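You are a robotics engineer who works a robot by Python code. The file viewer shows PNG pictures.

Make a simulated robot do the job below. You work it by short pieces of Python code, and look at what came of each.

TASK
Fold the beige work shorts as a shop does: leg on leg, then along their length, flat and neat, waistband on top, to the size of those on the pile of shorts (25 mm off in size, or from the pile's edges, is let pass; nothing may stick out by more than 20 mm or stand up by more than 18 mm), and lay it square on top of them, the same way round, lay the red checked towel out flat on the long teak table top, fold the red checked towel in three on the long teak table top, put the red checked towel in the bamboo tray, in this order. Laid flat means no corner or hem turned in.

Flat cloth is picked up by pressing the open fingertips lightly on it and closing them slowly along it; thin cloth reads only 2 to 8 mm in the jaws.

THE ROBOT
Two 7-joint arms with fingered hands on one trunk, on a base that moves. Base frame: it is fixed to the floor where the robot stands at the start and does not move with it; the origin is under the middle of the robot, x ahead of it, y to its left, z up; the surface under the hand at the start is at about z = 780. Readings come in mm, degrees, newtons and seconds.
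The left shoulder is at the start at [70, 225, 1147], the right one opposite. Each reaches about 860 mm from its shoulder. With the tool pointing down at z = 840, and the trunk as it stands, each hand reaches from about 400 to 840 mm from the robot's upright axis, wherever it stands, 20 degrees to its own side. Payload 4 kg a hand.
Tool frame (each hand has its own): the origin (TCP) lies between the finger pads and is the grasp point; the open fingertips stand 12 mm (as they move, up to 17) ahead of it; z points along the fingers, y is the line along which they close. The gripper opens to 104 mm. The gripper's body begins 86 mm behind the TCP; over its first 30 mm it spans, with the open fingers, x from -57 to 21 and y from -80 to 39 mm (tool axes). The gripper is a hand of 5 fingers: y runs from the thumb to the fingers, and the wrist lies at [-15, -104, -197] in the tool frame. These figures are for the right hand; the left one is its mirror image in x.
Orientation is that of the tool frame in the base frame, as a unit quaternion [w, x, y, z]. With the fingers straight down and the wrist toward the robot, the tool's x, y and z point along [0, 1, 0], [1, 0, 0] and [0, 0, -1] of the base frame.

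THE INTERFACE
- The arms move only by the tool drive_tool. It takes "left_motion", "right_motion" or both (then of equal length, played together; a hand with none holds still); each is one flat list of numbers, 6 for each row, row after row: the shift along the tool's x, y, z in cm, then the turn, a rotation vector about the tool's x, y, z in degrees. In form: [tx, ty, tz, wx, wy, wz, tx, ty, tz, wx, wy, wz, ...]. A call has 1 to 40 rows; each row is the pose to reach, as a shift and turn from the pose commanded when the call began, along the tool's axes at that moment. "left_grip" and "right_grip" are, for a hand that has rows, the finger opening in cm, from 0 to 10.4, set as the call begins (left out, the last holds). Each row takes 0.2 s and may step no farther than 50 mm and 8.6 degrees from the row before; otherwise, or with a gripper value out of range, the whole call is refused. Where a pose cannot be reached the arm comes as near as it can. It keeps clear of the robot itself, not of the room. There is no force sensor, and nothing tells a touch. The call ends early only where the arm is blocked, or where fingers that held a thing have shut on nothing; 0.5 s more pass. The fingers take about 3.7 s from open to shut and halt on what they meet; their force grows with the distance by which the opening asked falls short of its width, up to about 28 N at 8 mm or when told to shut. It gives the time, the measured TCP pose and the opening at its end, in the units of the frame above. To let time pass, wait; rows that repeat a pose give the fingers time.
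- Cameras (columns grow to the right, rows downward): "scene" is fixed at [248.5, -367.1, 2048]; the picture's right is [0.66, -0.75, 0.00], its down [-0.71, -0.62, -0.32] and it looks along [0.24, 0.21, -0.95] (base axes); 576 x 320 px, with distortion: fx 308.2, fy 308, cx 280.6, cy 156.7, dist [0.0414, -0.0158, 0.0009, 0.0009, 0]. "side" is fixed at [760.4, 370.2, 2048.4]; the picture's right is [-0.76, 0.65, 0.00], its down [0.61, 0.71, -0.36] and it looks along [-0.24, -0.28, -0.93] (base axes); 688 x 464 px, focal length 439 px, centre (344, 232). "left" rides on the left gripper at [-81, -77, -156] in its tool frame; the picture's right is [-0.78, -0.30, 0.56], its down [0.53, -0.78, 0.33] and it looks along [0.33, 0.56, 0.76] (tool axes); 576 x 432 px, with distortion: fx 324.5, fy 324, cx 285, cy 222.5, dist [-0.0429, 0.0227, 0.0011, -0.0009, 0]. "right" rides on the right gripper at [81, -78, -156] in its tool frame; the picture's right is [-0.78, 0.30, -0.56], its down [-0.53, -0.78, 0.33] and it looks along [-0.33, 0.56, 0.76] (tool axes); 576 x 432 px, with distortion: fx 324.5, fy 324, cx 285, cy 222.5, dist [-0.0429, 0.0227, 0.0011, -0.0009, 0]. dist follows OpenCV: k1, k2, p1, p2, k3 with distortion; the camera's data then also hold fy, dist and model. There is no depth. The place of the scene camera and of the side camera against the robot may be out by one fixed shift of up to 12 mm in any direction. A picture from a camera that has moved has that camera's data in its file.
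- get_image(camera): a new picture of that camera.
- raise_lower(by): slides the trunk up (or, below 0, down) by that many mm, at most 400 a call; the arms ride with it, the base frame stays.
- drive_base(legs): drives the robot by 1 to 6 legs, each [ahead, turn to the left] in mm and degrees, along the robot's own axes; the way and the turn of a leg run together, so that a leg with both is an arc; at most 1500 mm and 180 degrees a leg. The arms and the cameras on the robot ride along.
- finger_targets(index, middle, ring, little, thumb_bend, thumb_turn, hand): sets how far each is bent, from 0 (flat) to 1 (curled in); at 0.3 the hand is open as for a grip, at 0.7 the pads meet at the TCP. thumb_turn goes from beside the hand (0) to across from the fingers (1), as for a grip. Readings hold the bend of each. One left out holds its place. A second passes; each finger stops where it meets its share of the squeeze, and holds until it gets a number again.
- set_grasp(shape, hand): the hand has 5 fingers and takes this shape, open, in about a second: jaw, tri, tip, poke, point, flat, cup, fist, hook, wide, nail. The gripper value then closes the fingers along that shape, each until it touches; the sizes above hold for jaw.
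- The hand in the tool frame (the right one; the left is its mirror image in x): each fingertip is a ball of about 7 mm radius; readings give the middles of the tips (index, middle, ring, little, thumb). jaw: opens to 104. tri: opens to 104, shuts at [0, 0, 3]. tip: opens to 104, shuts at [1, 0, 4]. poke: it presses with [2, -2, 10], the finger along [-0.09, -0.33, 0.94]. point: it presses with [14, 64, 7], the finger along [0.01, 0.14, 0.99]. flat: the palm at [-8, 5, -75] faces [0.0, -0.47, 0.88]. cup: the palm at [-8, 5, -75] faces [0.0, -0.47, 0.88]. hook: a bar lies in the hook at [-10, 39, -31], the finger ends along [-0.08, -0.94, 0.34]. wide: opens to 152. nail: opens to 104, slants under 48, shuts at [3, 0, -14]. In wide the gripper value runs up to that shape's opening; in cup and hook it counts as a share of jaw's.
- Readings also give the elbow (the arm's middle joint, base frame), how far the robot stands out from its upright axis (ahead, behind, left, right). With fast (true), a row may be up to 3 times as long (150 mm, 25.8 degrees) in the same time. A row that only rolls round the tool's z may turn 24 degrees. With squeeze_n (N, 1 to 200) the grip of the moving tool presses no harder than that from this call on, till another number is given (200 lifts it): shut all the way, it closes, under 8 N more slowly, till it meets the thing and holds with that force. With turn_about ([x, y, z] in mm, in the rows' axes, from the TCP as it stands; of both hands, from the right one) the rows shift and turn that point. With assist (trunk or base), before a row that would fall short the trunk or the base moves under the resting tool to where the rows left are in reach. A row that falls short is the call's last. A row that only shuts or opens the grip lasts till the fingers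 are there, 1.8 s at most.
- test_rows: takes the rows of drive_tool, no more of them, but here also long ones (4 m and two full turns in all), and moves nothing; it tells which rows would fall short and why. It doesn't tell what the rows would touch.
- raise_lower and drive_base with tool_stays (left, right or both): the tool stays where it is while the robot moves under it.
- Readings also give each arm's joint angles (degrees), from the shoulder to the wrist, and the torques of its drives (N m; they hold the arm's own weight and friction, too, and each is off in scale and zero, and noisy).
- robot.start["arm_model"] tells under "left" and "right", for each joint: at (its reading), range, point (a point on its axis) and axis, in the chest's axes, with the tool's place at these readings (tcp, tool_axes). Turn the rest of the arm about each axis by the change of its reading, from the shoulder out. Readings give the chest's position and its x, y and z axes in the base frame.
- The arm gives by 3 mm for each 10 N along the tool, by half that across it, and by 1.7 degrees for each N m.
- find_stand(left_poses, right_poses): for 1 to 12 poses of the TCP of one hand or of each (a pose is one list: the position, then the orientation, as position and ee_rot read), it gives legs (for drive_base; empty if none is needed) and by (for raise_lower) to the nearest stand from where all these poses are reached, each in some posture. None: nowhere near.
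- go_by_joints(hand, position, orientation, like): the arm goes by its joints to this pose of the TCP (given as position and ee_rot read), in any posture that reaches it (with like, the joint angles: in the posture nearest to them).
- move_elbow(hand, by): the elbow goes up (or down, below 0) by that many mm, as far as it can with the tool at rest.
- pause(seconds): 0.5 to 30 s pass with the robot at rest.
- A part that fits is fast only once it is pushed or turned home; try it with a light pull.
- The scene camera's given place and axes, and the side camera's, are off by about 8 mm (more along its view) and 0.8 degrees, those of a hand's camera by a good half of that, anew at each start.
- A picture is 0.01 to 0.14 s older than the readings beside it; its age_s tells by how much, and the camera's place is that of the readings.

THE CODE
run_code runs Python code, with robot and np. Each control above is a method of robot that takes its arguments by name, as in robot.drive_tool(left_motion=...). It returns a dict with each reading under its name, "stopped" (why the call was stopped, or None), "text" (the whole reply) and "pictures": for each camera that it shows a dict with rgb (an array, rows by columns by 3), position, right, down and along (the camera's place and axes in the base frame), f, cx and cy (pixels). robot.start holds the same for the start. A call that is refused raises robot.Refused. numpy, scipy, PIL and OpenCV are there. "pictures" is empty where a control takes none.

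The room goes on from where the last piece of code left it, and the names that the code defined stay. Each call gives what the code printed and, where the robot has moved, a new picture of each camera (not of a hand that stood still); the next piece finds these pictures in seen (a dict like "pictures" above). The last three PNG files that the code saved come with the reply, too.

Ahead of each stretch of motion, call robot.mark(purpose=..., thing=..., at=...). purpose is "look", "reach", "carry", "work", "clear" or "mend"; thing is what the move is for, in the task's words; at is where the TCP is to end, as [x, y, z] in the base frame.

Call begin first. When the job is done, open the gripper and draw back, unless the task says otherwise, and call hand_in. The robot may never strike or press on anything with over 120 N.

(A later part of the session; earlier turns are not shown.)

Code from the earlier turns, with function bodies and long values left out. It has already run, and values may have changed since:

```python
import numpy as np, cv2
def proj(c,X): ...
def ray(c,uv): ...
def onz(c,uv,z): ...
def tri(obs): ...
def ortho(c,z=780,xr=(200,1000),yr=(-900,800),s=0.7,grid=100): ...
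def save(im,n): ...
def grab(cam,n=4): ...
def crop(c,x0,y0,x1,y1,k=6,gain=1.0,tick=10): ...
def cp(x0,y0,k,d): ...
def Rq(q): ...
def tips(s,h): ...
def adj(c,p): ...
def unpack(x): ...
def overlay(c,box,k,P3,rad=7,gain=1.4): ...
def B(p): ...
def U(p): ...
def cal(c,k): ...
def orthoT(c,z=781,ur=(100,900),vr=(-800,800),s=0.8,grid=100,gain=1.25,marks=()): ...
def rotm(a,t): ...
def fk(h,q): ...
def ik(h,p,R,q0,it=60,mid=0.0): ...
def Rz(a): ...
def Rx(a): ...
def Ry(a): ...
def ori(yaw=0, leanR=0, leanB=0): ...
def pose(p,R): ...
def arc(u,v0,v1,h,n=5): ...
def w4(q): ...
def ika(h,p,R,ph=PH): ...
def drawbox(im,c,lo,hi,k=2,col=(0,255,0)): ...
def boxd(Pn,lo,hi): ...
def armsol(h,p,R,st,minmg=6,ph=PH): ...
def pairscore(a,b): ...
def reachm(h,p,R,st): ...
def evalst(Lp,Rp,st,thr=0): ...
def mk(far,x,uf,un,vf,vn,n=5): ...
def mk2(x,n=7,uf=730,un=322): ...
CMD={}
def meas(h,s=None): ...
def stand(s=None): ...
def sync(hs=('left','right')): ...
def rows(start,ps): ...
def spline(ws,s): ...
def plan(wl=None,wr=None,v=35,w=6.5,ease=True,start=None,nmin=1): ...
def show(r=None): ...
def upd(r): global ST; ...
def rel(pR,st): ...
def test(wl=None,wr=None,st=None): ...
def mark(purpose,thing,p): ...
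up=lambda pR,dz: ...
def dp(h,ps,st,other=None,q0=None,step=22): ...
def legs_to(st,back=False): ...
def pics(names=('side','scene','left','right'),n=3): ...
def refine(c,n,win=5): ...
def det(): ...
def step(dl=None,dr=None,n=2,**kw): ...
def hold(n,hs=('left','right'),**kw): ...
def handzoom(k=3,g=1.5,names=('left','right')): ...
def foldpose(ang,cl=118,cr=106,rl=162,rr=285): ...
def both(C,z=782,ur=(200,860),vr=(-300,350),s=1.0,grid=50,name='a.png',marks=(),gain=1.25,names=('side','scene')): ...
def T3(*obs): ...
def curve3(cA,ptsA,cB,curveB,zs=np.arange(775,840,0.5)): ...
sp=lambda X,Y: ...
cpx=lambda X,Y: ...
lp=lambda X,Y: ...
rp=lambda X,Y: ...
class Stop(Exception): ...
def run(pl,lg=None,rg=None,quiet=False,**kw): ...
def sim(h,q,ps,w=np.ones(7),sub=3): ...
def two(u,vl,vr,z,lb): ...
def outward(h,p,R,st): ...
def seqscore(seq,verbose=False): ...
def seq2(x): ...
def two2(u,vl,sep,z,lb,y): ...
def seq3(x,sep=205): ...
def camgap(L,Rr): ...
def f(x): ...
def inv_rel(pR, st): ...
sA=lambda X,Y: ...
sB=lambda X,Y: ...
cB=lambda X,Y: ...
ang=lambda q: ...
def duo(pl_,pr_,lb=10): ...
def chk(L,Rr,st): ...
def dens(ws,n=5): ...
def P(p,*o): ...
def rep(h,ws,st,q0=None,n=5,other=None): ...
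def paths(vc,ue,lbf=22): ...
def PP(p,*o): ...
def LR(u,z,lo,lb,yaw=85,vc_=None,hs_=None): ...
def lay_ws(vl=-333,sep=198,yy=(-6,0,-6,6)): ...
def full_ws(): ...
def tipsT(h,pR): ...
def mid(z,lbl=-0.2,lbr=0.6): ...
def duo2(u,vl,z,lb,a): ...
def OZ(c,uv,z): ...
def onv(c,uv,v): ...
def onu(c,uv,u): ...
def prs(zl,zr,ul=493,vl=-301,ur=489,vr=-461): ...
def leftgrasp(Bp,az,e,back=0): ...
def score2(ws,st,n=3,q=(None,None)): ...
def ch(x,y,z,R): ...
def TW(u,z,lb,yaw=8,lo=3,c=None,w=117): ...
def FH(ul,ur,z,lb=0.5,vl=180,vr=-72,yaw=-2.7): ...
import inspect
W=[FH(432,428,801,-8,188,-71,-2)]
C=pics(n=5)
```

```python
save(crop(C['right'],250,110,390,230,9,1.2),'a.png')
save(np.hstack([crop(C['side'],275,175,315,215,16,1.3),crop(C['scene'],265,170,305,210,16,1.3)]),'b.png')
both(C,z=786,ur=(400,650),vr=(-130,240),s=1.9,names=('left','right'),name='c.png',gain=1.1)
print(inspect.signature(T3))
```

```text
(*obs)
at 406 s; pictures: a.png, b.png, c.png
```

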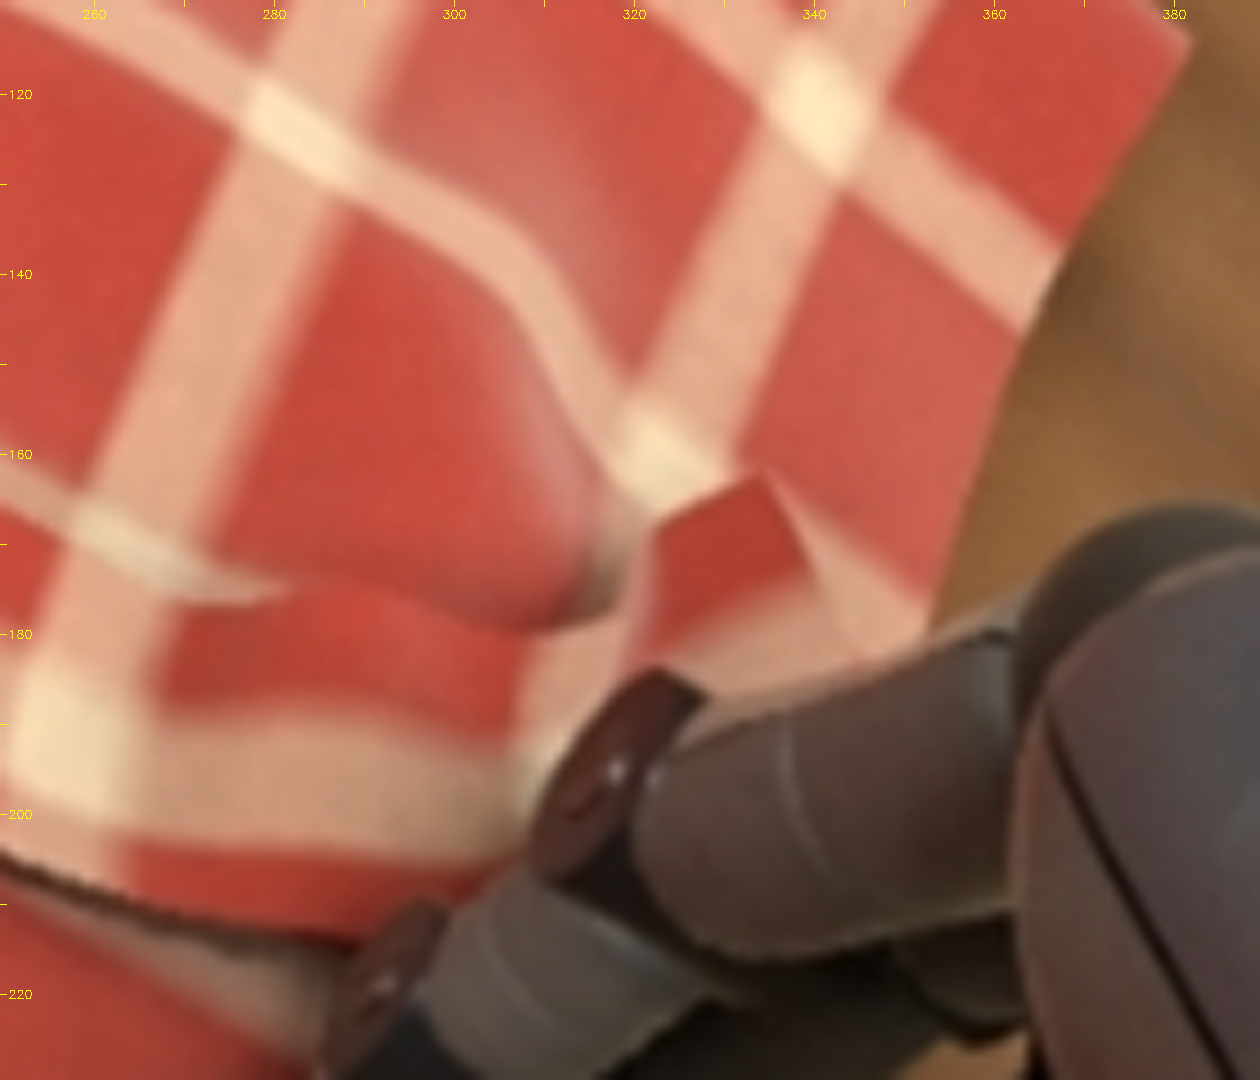

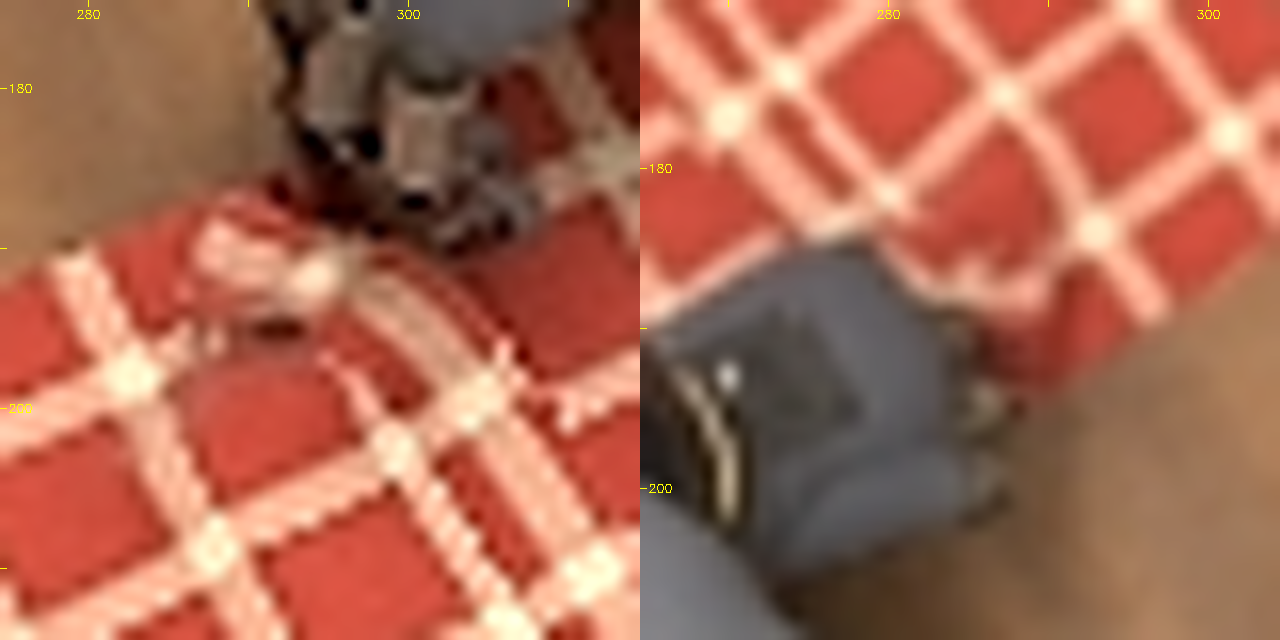

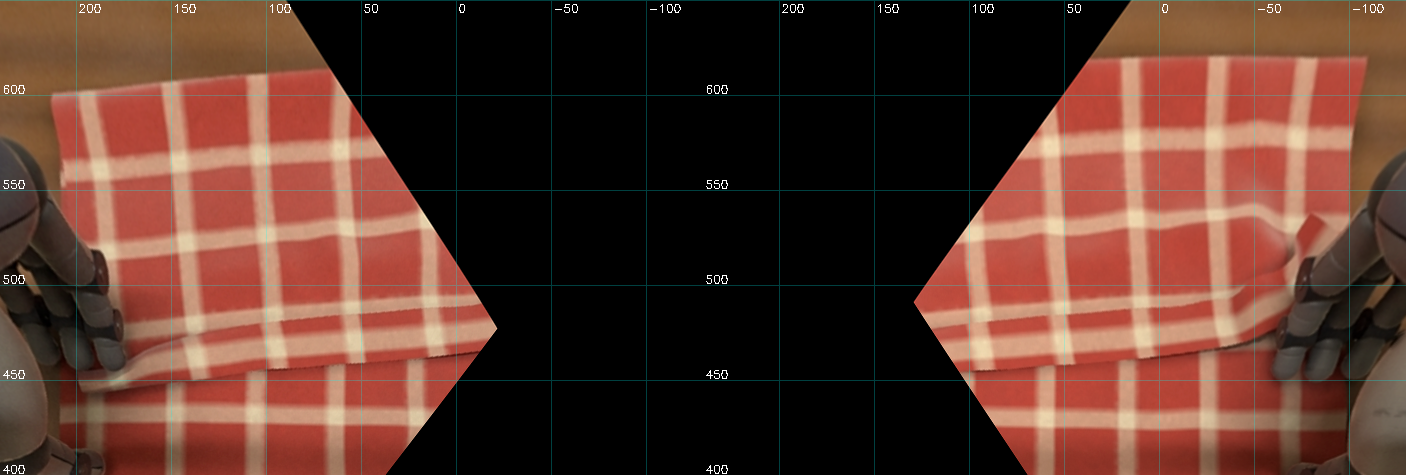

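```python
print('tip',T3((C['right'],(334.5,162)),(C['side'],(285.5,192.5))), T3((C['right'],(334.5,162)),(C['scene'],(291.5,186.5))))
print('cross on lip',T3((C['right'],(310,197)),(C['side'],(294.2,192))))
print('lip cross2',T3((C['right'],(257,193)),(C['side'],(304.7,199.3))))
print('flap cross',T3((C['right'],(323,161)),(C['side'],(282.6,197.8))),T3((C['right'],(323,161)),(C['scene'],(293,183.8))))
print('flap cross',T3((C['right'],(282,123)),(C['side'],(287.8,208.7))),T3((C['right'],(340,122)),(C['scene'],(301.3,177.9))))
for z in (786,790,795,800,805): print(z,OZ(C['right'],(334.5,162),z))
for z in (786,795,805): print('left lip corner',z,OZ(C['left'],(264,262),z),OZ(C['left'],(274,273),z))
```

```text
[526.8 -75.1 799.7] [2.0, 2.0]
[527.3 -78.2 794.2] [4.3, 4.3]
tip [526.8 -75.1 799.7] [527.3 -78.2 794.2]
[499.9 -72.9 783.8] [0.8, 0.8]
cross on lip [499.9 -72.9 783.8]
[481.1 -36.7 779.8] [0.5, 0.5]
lip cross2 [481.1 -36.7 779.8]
[540.5 -75.4 776.6] [0.7, 0.7]
[538.6 -73.4 778.9] [0.4, 0.4]
flap cross [540.5 -75.4 776.6] [538.6 -73.4 778.9]
[542.3 -30.9 781.5] [1.1, 1.1]
[582.  -73.9 781.3] [0.4, 0.4]
flap cross [542.3 -30.9 781.5] [582.  -73.9 781.3]
786 [538.3 -79.9 786. ]
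790 [534.7 -77.8 790. ]
795 [530.2 -75.2 795. ]
800 [525.7 -72.7 800. ]
805 [521.3 -70.1 805. ]
left lip corner 786 [454.2 200.4 786. ] [443.6 196.9 786. ]
left lip corner 795 [450.2 195.9 795. ] [440.1 192.6 795. ]
left lip corner 805 [445.7 190.9 805. ] [436.2 187.8 805. ]
at 406 s; pictures: none, as the robot has not moved
```

```python
mark('mend','red checked towel',(474,-79,800))
R_=lambda u,v,z,lb=-8,yaw=-2: PP((u,v,z),yaw,1,lb)
L_=lambda u,v,z,lb=-8,yaw=-2: PP((u,v,z),yaw,-1,lb)
run(plan(None,[R_(436,-72,820),R_(478,-74,831),R_(517,-76,822),R_(521,-76,803),R_(508,-77,800),R_(474,-79,800)],v=20))
det()
C=pics(('right','side'),4); save(np.hstack([crop(C['right'],190,130,400,370,4,1.5)]),'a.png')
```

```text
t 408.6 stopped None stand [  14.2  -11.     4.3 1084.7]
  left [431.9 187.3 800.9] err [-0.1 -0.7 -0.1] 0.3 gap 44.5 elbow [ 244.  495. 1048.] q [ 80.  56. -95. 132.  49. -74.  76.]
  right [474.4 -78.4 799.4] err [ 0.4  0.6 -0.6] 0.1 gap 44.7 elbow [ 378. -402. 1027.] q [ 78.  39. -92. 124.  48. -88.  93.]
   left [[-5.3, 29.1, 3.9], [10.2, 29.4, 4.0], [26.6, 29.5, 0.6], [1.0, -29.8, 2.6]] [10.96, 0.7, 8.39, 1.56, -0.66, 0.12, -0.04]
   right [[5.8, 29.0, 4.4], [-10.6, 28.8, 4.6], [-27.7, 29.0, 0.2], [0.2, -30.0, 3.0]] [10.59, 0.18, 6.29, 1.97, -0.63, -0.01, 0.06]
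at 409 s; pictures: scene, right, side, a.png
```

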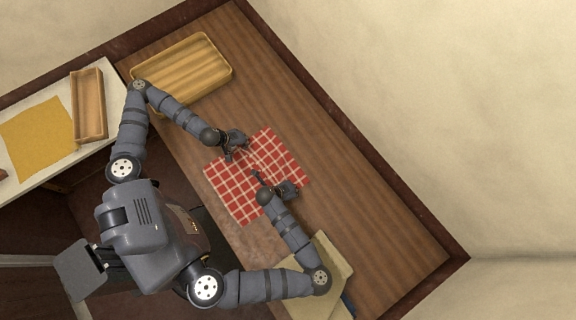

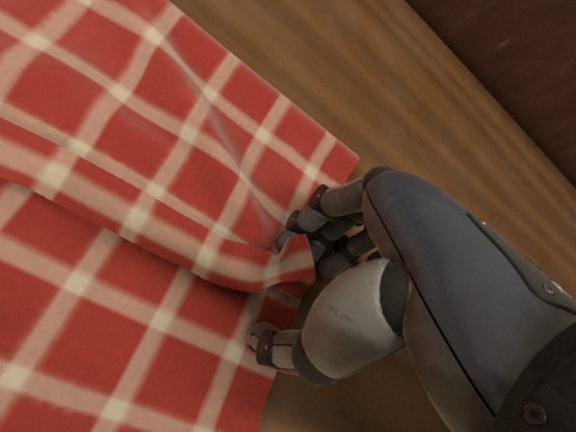

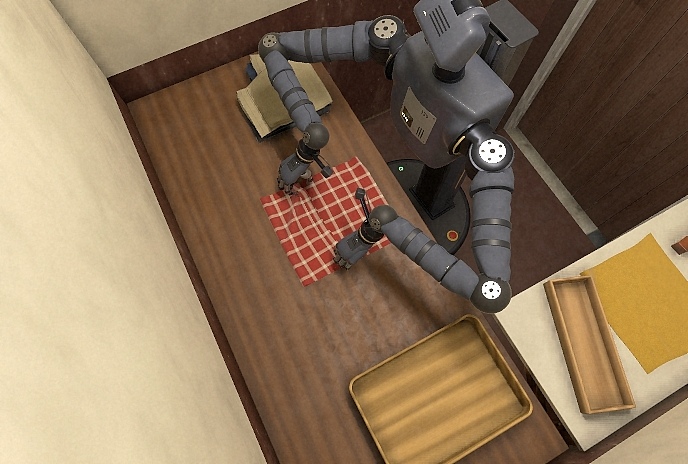

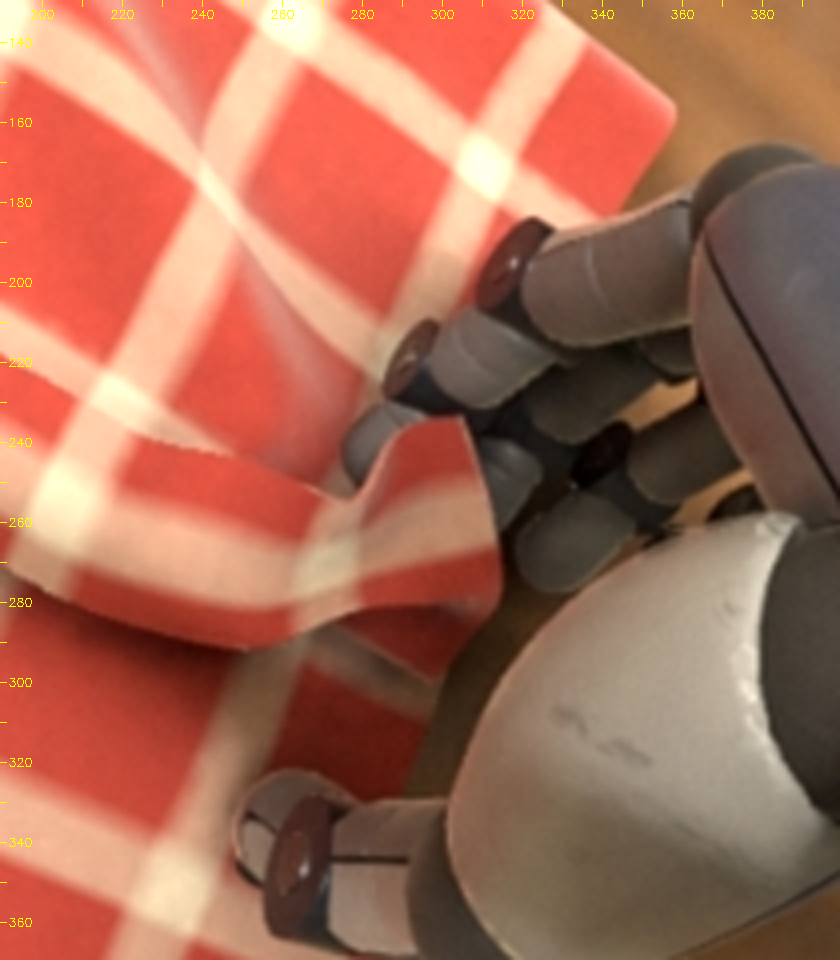

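```python
run(plan(None,[R_(446,-80,800.5,-10)],v=12))
C=pics(('right','side','left','scene'),4); save(np.hstack([crop(C['left'],170,130,380,370,3,1.5),crop(C['right'],190,130,400,370,3,1.5)]),'a.png')
both(C,ur=(350,680),vr=(-200,300),s=1.3,grid=50,name='b.png')
```

```text
t 409.9 stopped None stand [  14.3  -11.     4.3 1084. ]
  left [431.9 187.3 800.9] err [-0.1 -0.7 -0.1] 0.3 gap 44.5 elbow [ 244.  495. 1048.] q [ 80.  56. -95. 132.  49. -74.  76.]
  right [446.7 -79.4 800.5] err [ 0.7  0.6 -0. ] 0.4 gap 44.7 elbow [ 376. -404. 1028.] q [ 78.  39. -92. 128.  50. -90.  96.]
at 410 s; pictures: scene, right, side, a.png, b.png
```

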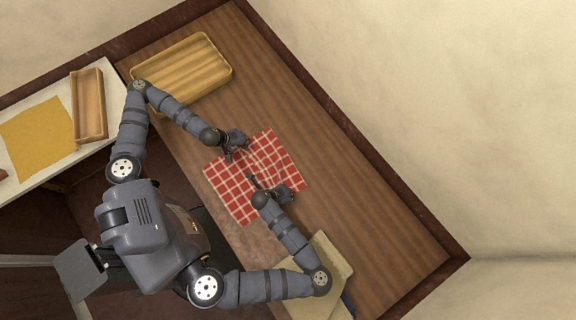

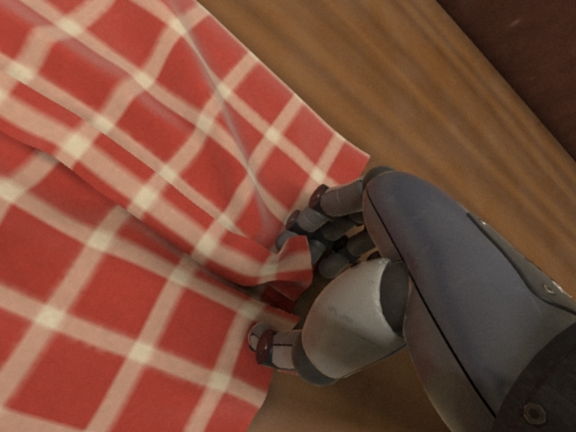

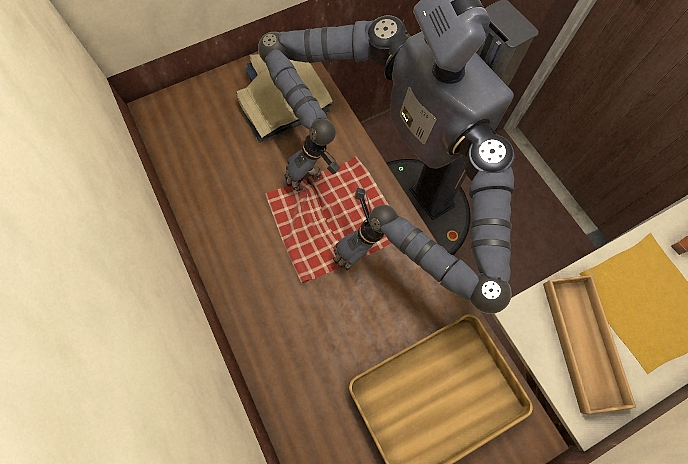

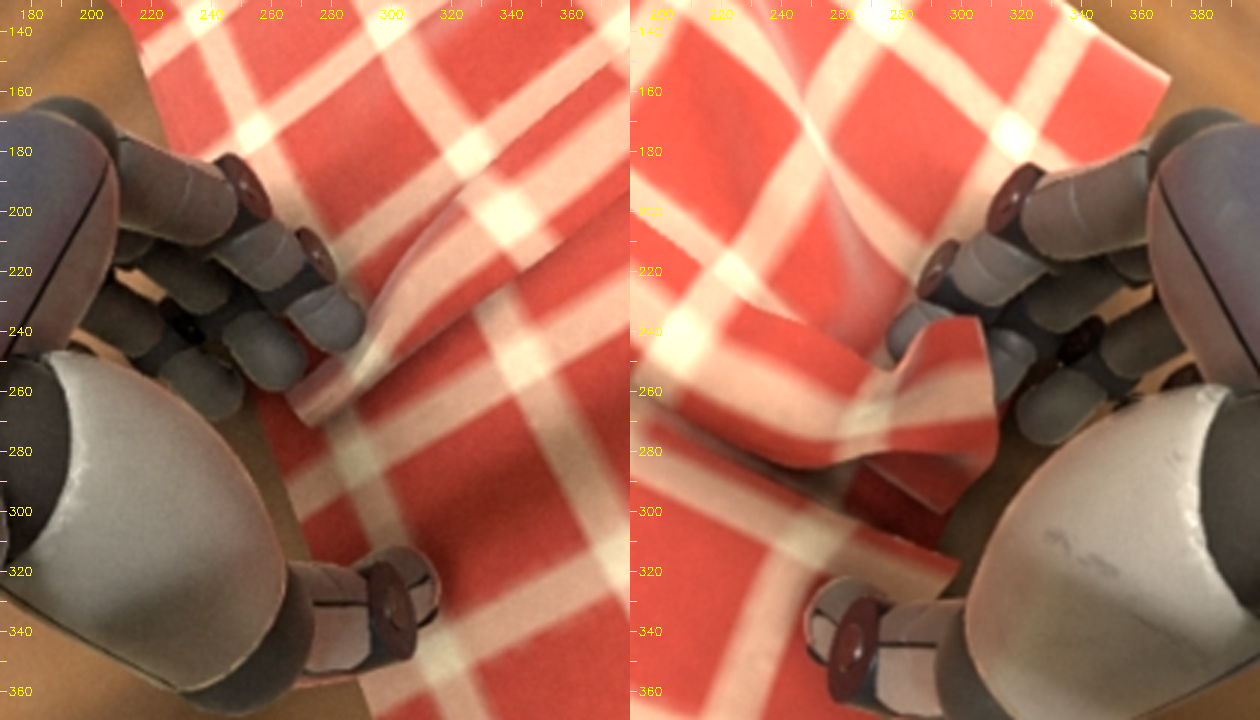

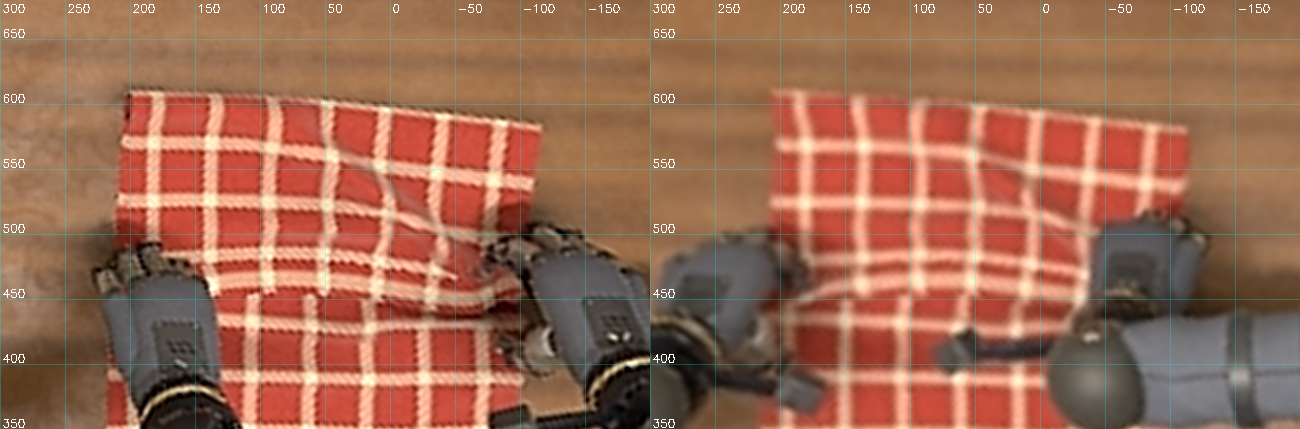

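```python
save(crop(C['right'],230,200,350,340,8,1.6),'a.png')
save(np.hstack([crop(C['side'],285,160,330,205,14,1.4),crop(C['scene'],255,175,300,220,14,1.4)]),'b.png')
for nm,uv in (('tip',(305,235)),('row1',(312,278)),('row2',(295,300)),('edge@index',(277,253)),('fold',(255,285)),('cross',(268,268))):
    print(nm,[OZ(C['right'],uv,z).round(0).tolist() for z in (785,795,805,815)])
print(tipsT('right',meas('right')))
```

```text
tip [[487.0, -86.0, 785.0], [482.0, -82.0, 795.0], [478.0, -77.0, 805.0], [473.0, -72.0, 815.0]]
row1 [[463.0, -103.0, 785.0], [459.0, -97.0, 795.0], [456.0, -91.0, 805.0], [453.0, -85.0, 815.0]]
row2 [[444.0, -97.0, 785.0], [442.0, -91.0, 795.0], [440.0, -86.0, 805.0], [437.0, -80.0, 815.0]]
edge@index [[466.0, -73.0, 785.0], [462.0, -68.0, 795.0], [459.0, -64.0, 805.0], [455.0, -60.0, 815.0]]
fold [[441.0, -67.0, 785.0], [439.0, -63.0, 795.0], [437.0, -60.0, 805.0], [434.0, -56.0, 815.0]]
cross [[454.0, -71.0, 785.0], [451.0, -67.0, 795.0], [448.0, -63.0, 805.0], [445.0, -59.0, 815.0]]
[[ 474.8  -74.6  791.2]
 [ 473.9  -91.   790.9]
 [ 474.2 -108.1  795.1]
 [ 478.6 -124.5  806.1]
 [ 416.7  -78.   802.7]]
at 410 s; pictures: a.png, b.png
```

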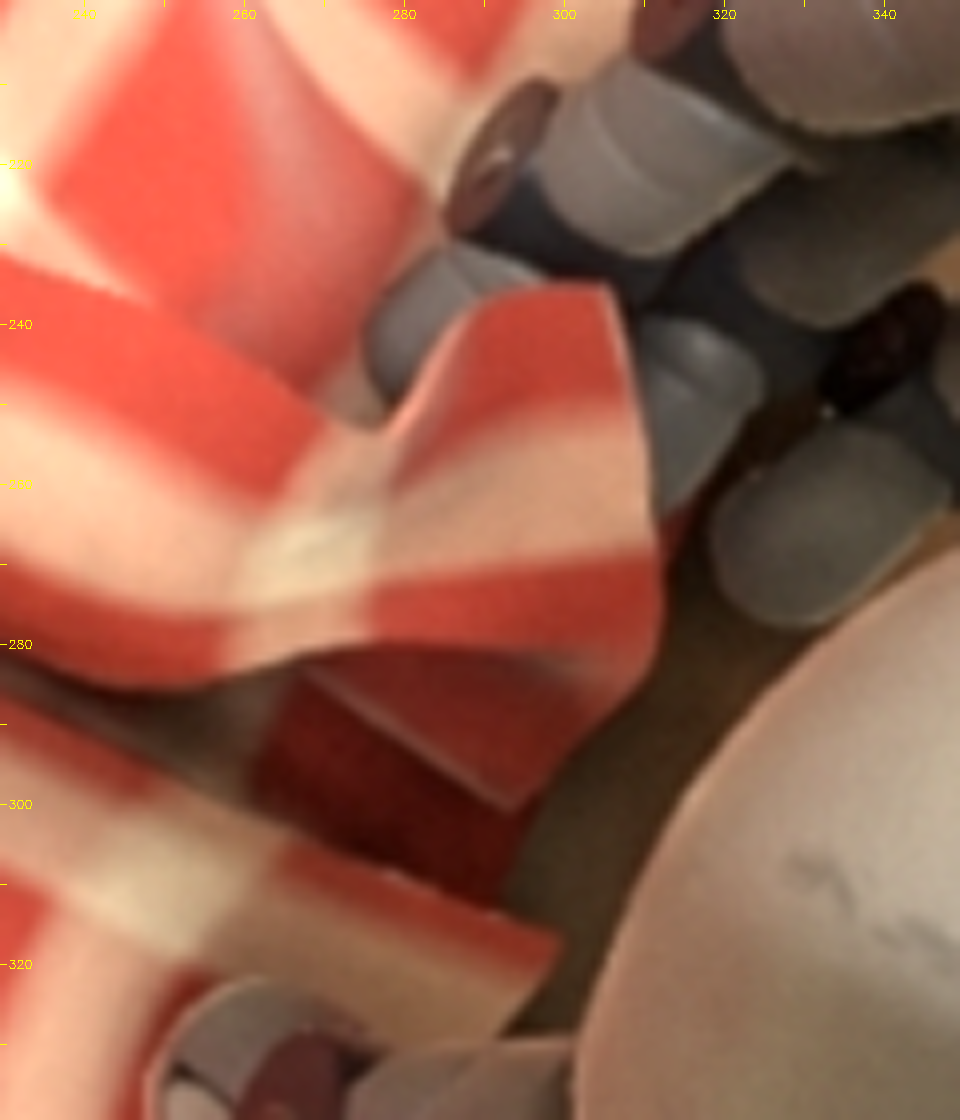

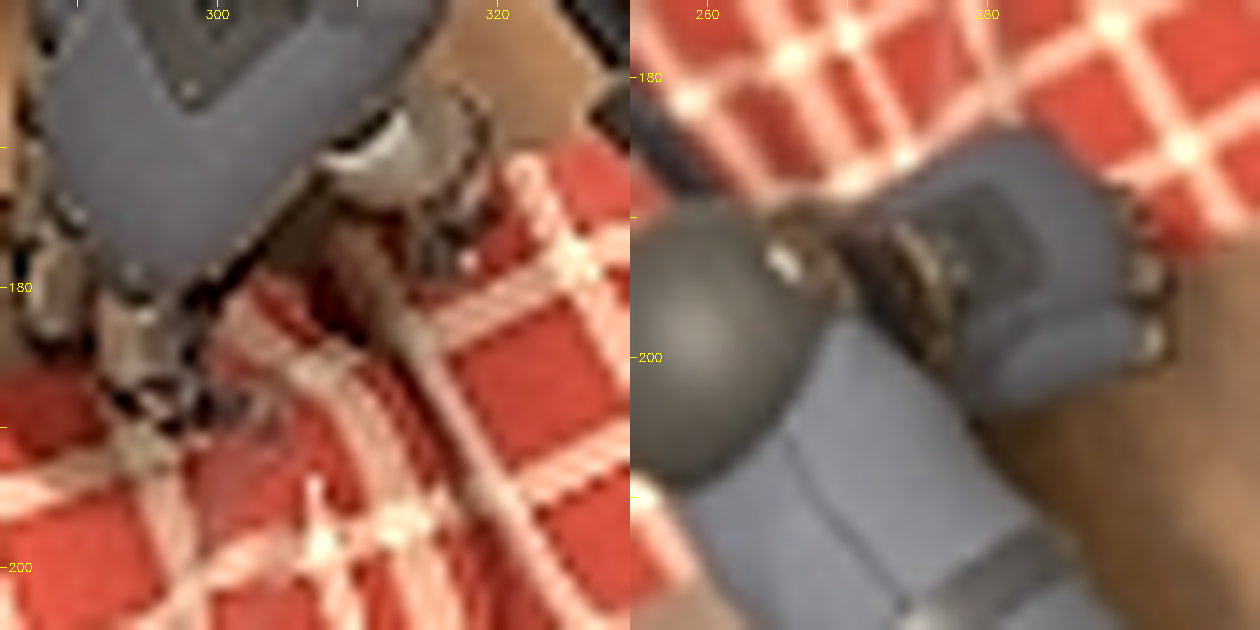

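```python
mark('mend','red checked towel',(463,-80,804))
Lw=[L_(u,188,z,lb) for u,z,lb in zip(np.linspace(434,451,8),np.linspace(801,799,8),np.linspace(-8,-6,8))]+[L_(451,188,799,-6)]*2
Rw=[R_(u,-80,z,lb) for u,z,lb in zip(np.linspace(448,464,8),[803.5,805.5,806,806,805.5,805,804.5,804],[-13,-16,-17,-17,-16,-15,-14,-13])]+[R_(464,-80,804,-13)]*2
run({'left':Lw,'right':Rw},lg=0,rg=0)
det()
C=handzoom(g=1.4)
```

```text
t 412.4 stopped None stand [  14.2  -11.1    4.3 1084.1]
  left [450.5 187.1 799.4] err [-0.5 -0.9  0.4] 0.1 gap 0.0 elbow [ 247.  493. 1045.] q [ 79.  56. -94. 129.  47. -72.  75.]
  right [464.5 -79.7 803.9] err [ 0.5  0.3 -0.1] 0.4 gap 0.0 elbow [ 377. -404. 1031.] q [ 79.  39. -90. 123.  55. -88.  91.]
   left [[-6.0, 1.7, 4.1], [11.8, 2.0, 4.6], [27.5, 0.3, 0.3], [0.2, -10.5, 4.6]] [11.48, 0.99, 8.29, 1.66, -0.5, -0.04, -0.04]
   right [[5.9, 2.2, 3.5], [-11.6, 0.5, 4.1], [-27.4, -0.1, -0.1], [-2.0, -6.9, 3.4]] [11.28, 1.46, 6.48, 1.96, -0.57, 0.07, 0.05]
at 413 s; pictures: scene, right, left, side, h.png
```

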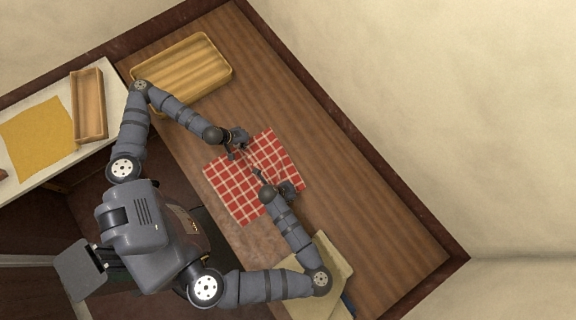

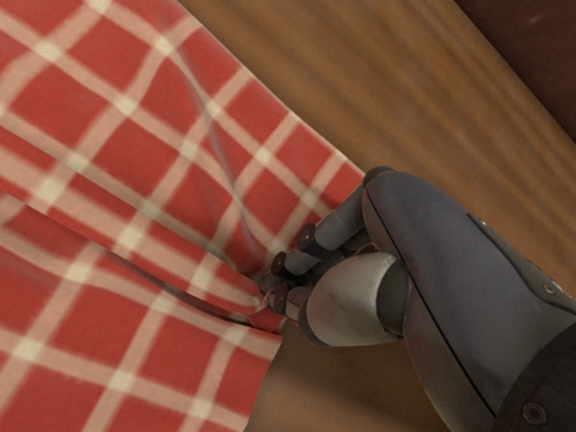

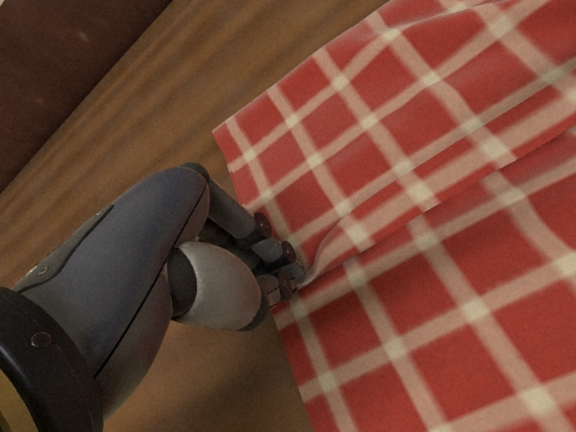

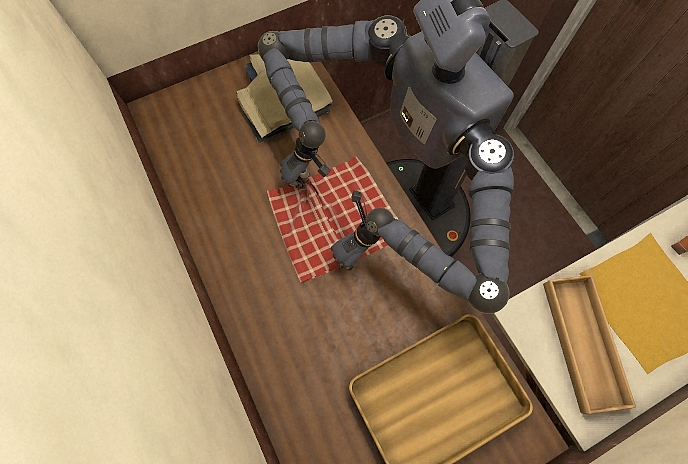

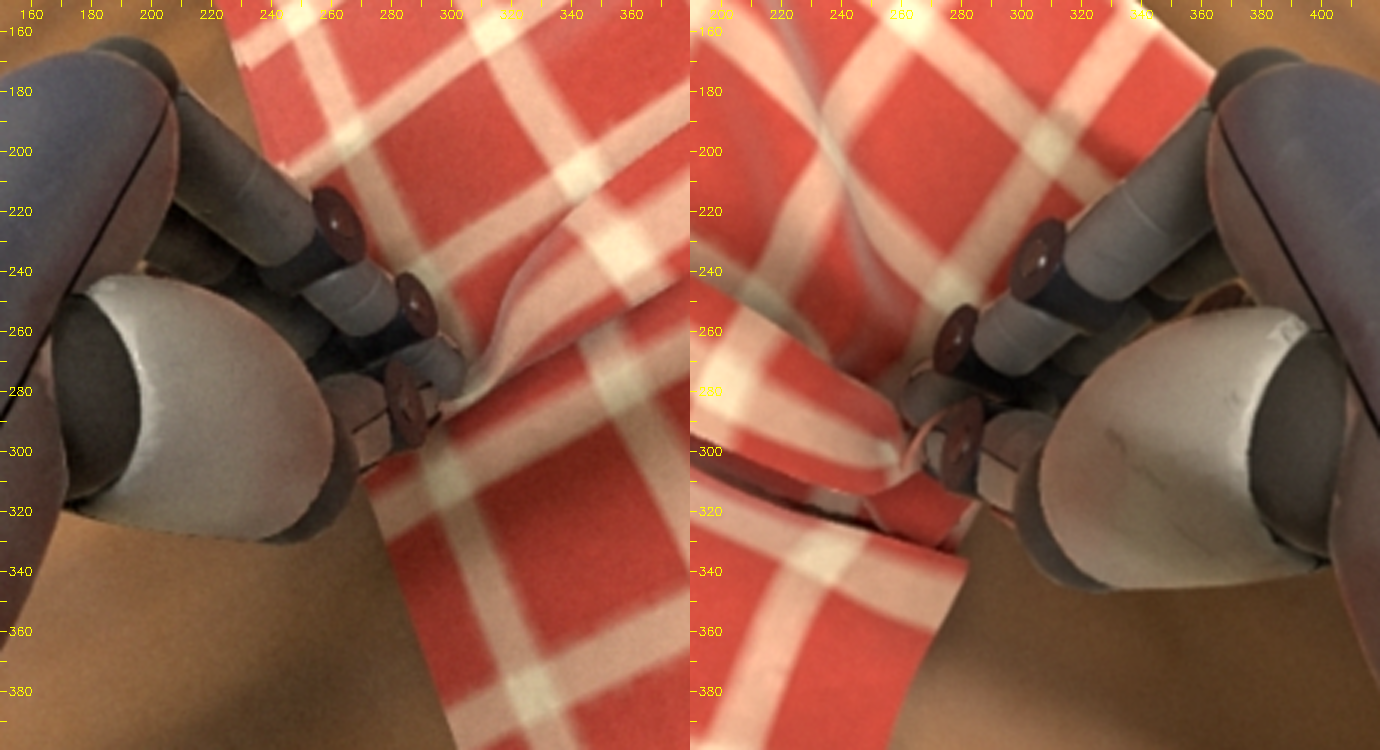

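```python
mark('mend','red checked towel',(635,192,955))
WL=[L_(478,191,845,-5),L_(545,193,905,-3),L_(610,193,945,0),L_(640,192,958,0)]
WR=[R_(484,-84,848,-9),R_(545,-87,905,-4),R_(605,-89,945,0),R_(634,-90,958,0)]
print(score2(list(zip(WL,WR)),stand()))
run(plan(WL,WR,v=26))
det()
C=pics(); both(C,ur=(200,750),vr=(-200,300),s=1.3,grid=50,name='b.png')
```

```text
(55, 62, 86)
t 415.4 stopped None stand [  14.4  -11.     4.3 1085.3]
  left [640.4 191.7 957.1] err [ 0.4 -0.3 -0.9] 0.5 gap 0.0 elbow [ 320.  430. 1112.] q [ 95.  39. -86.  92.  68. -72.  50.]
  right [635.1 -89.8 957.1] err [ 1.1  0.2 -0.9] 0.2 gap 0.0 elbow [ 396. -379. 1103.] q [ 93.  34. -82.  97.  60. -85.  69.]
   left [[-7.5, 3.2, 3.9], [11.3, 2.9, 3.8], [26.8, 3.7, 0.5], [1.9, -4.9, 0.6]] [16.32, -1.11, 9.58, 0.43, -0.65, 0.61, -0.02]
   right [[5.9, 0.9, 4.2], [-10.1, 4.1, 7.1], [-27.4, -0.1, -0.1], [-2.1, -2.6, 1.3]] [13.37, 0.59, 7.28, 0.15, -0.92, 0.51, 0.06]
at 416 s; pictures: scene, right, left, side, b.png
```

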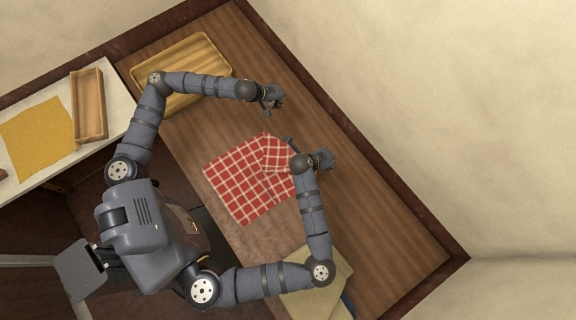

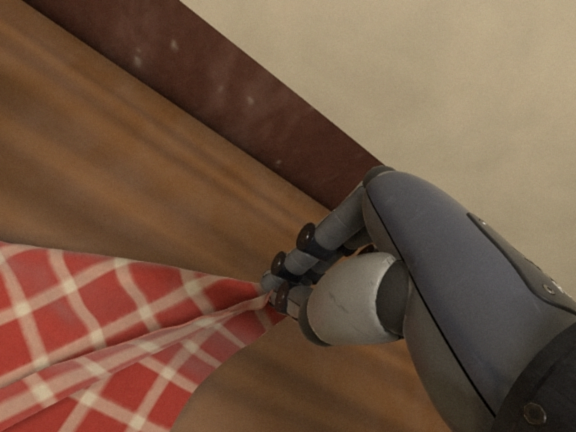

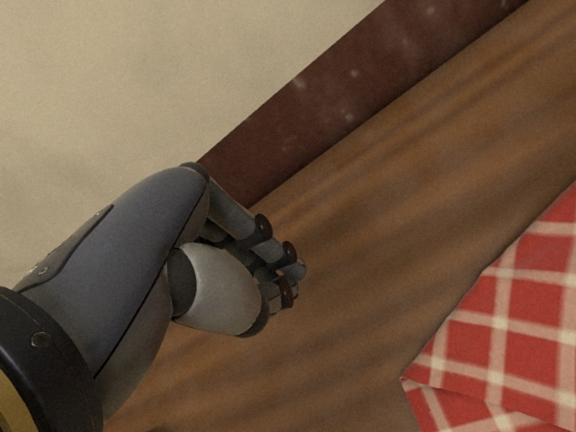

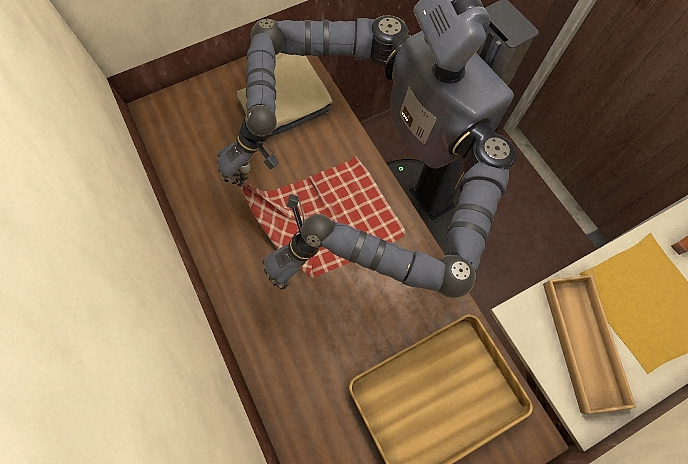

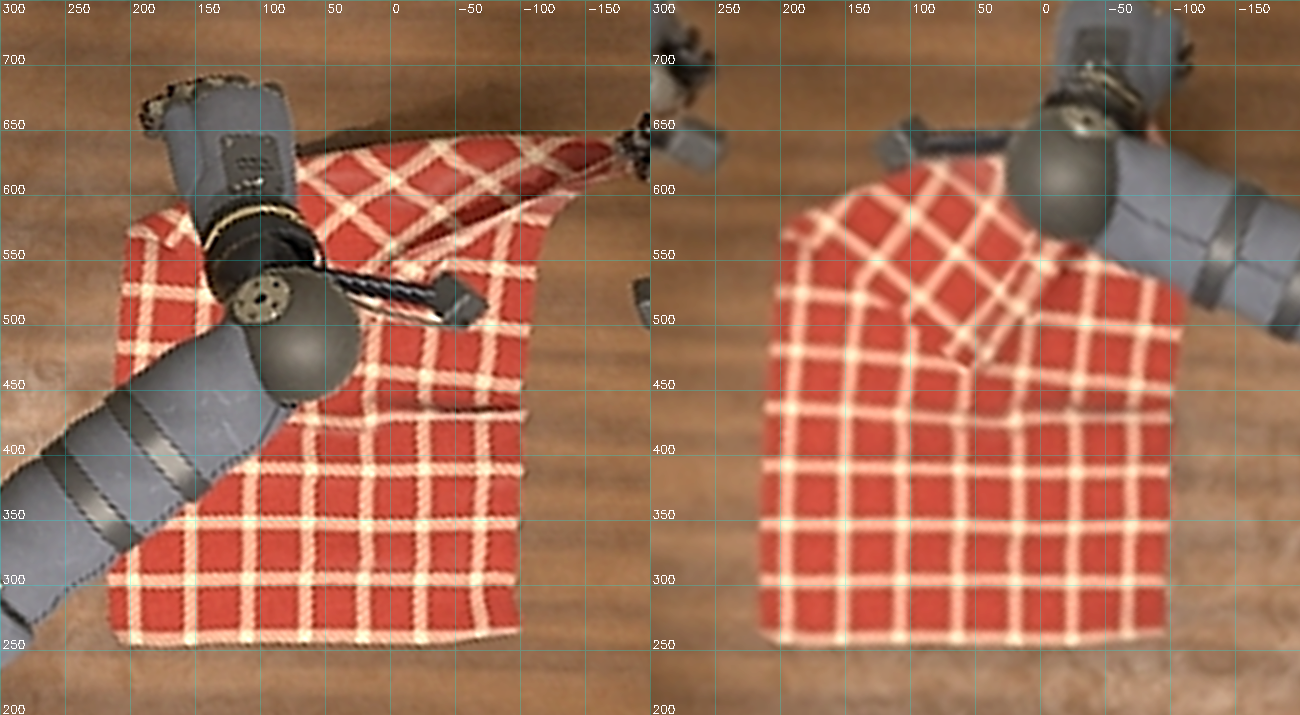

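```python
C=pics(n=6)
save(crop(C['scene'],225,115,325,215,10,1.3),'a.png')
save(crop(C['side'],230,170,350,290,8,1.3),'b.png')
save(np.hstack([crop(C['left'],376,232,576,432,3,1.5),crop(C['right'],0,232,300,432,3,1.5)]),'c.png')
```

```text
at 416 s; pictures: a.png, b.png, c.png
```

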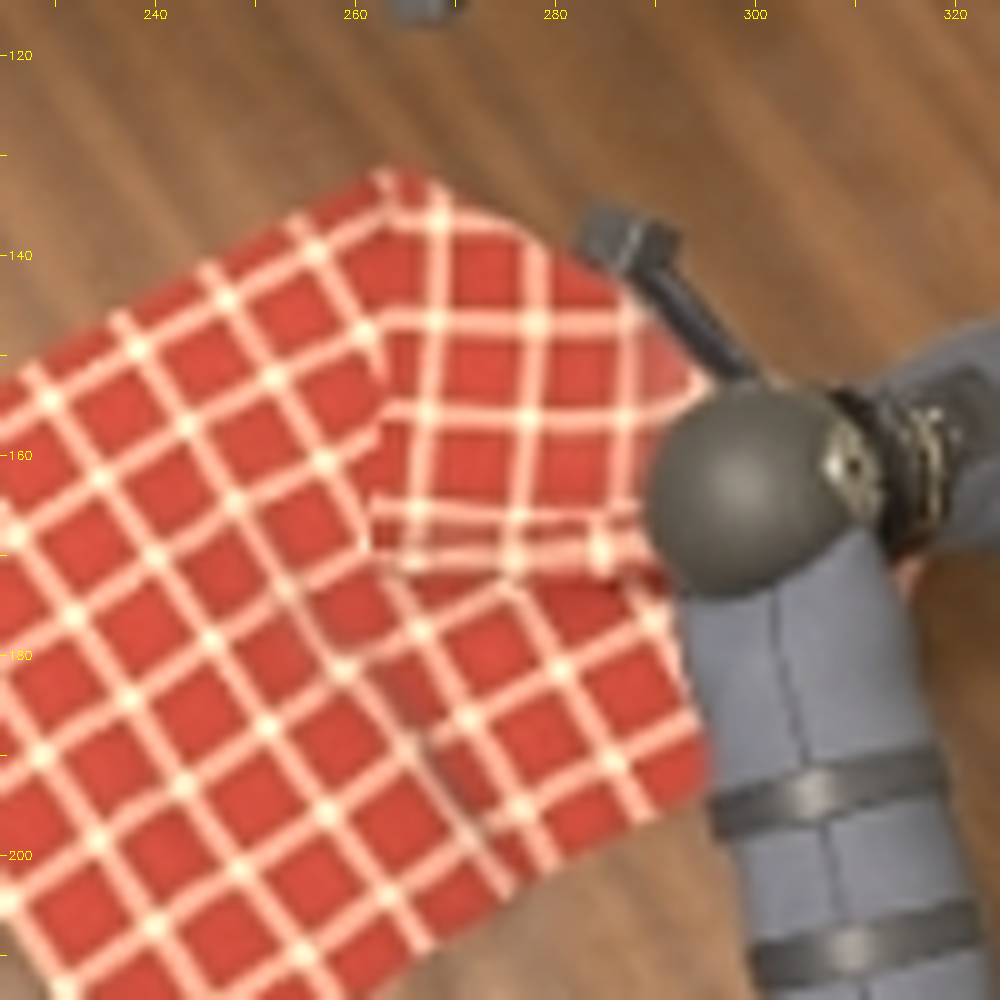

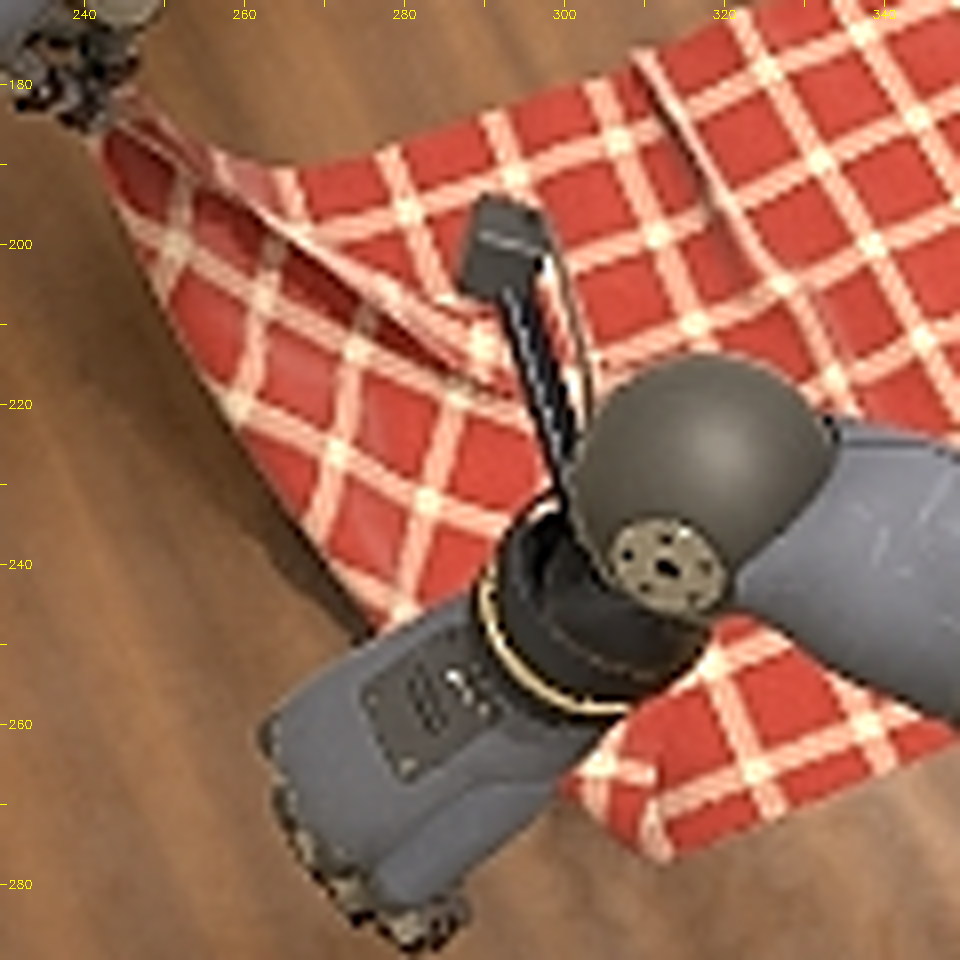

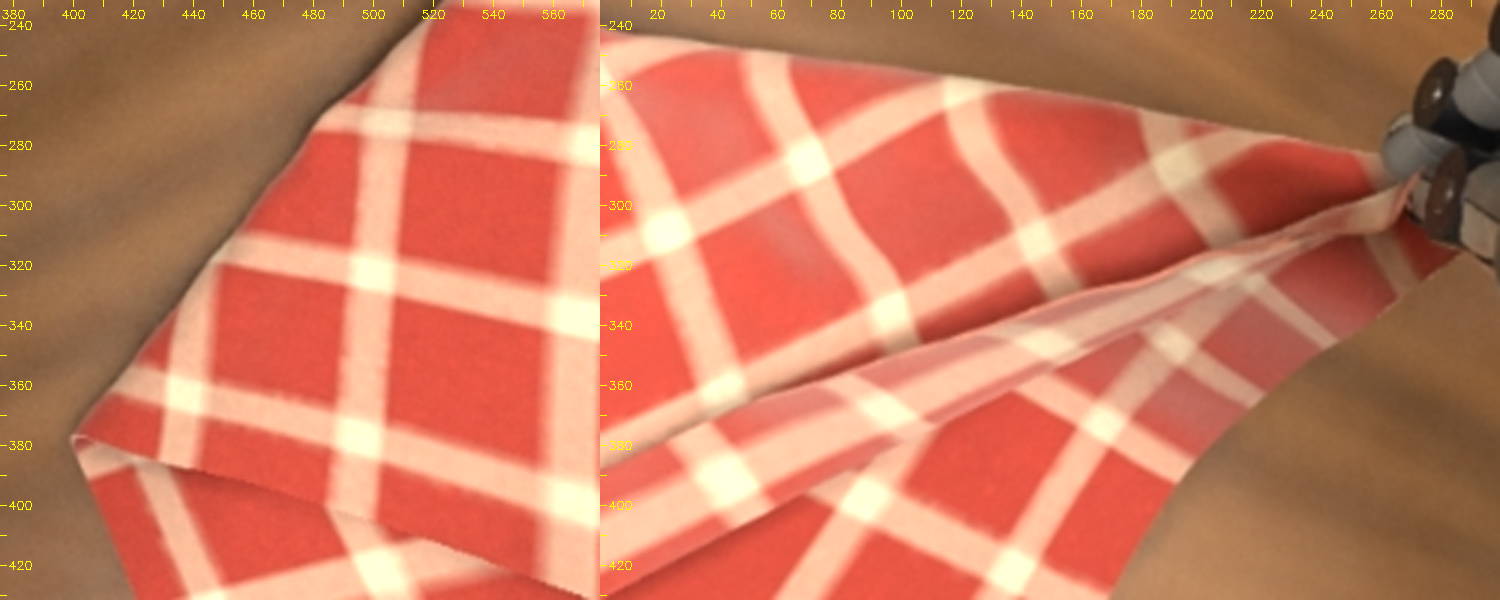

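```python
mark('mend','red checked towel',(478,72,850))
WL=[L_(560,170,905,-2,8),L_(500,110,868,-5,28),L_(478,72,850,-8,45)]
WR=[CMD['right']]*3
print(score2([(CMD['left'],CMD['right'])]+list(zip(WL,WR)),stand()),[round(camgap(l,CMD['right'])) for l in WL])
t=test(WL)
assert 'short' not in t
run(plan(WL,None,v=35),lg=36)
C=pics(n=4)
save(crop(C['left'],200,130,500,400,4,1.3),'a.png'); save(crop(C['side'],260,170,380,290,8,1.3),'b.png')
```

```text
(69, 64, 136) [119, 116, 126]
every row is in reach
left fingertips at the last pose, as now bent (base frame): [[488.0, -45.0, 845.0], [478.0, -29.0, 847.0], [471.0, -15.0, 852.0], [466.0, -1.0, 865.0], [477.0, -41.0, 850.0]]
t 418.2 stopped None stand [  14.4  -11.1    4.3 1081.4]
  left [478.4  71.6 849.4] err [ 0.4 -0.4 -0.6] 0.3 gap 35.9 elbow [ 382.  315. 1110.] q [  96.   16. -100.  107.   73. -104.  129.]
  right [634.8 -89.9 957.3] err [ 0.8  0.1 -0.7] 0.2 gap 0.0 elbow [ 395. -379. 1103.] q [ 94.  34. -82.  97.  60. -85.  69.]
at 419 s; pictures: scene, left, side, a.png, b.png
```

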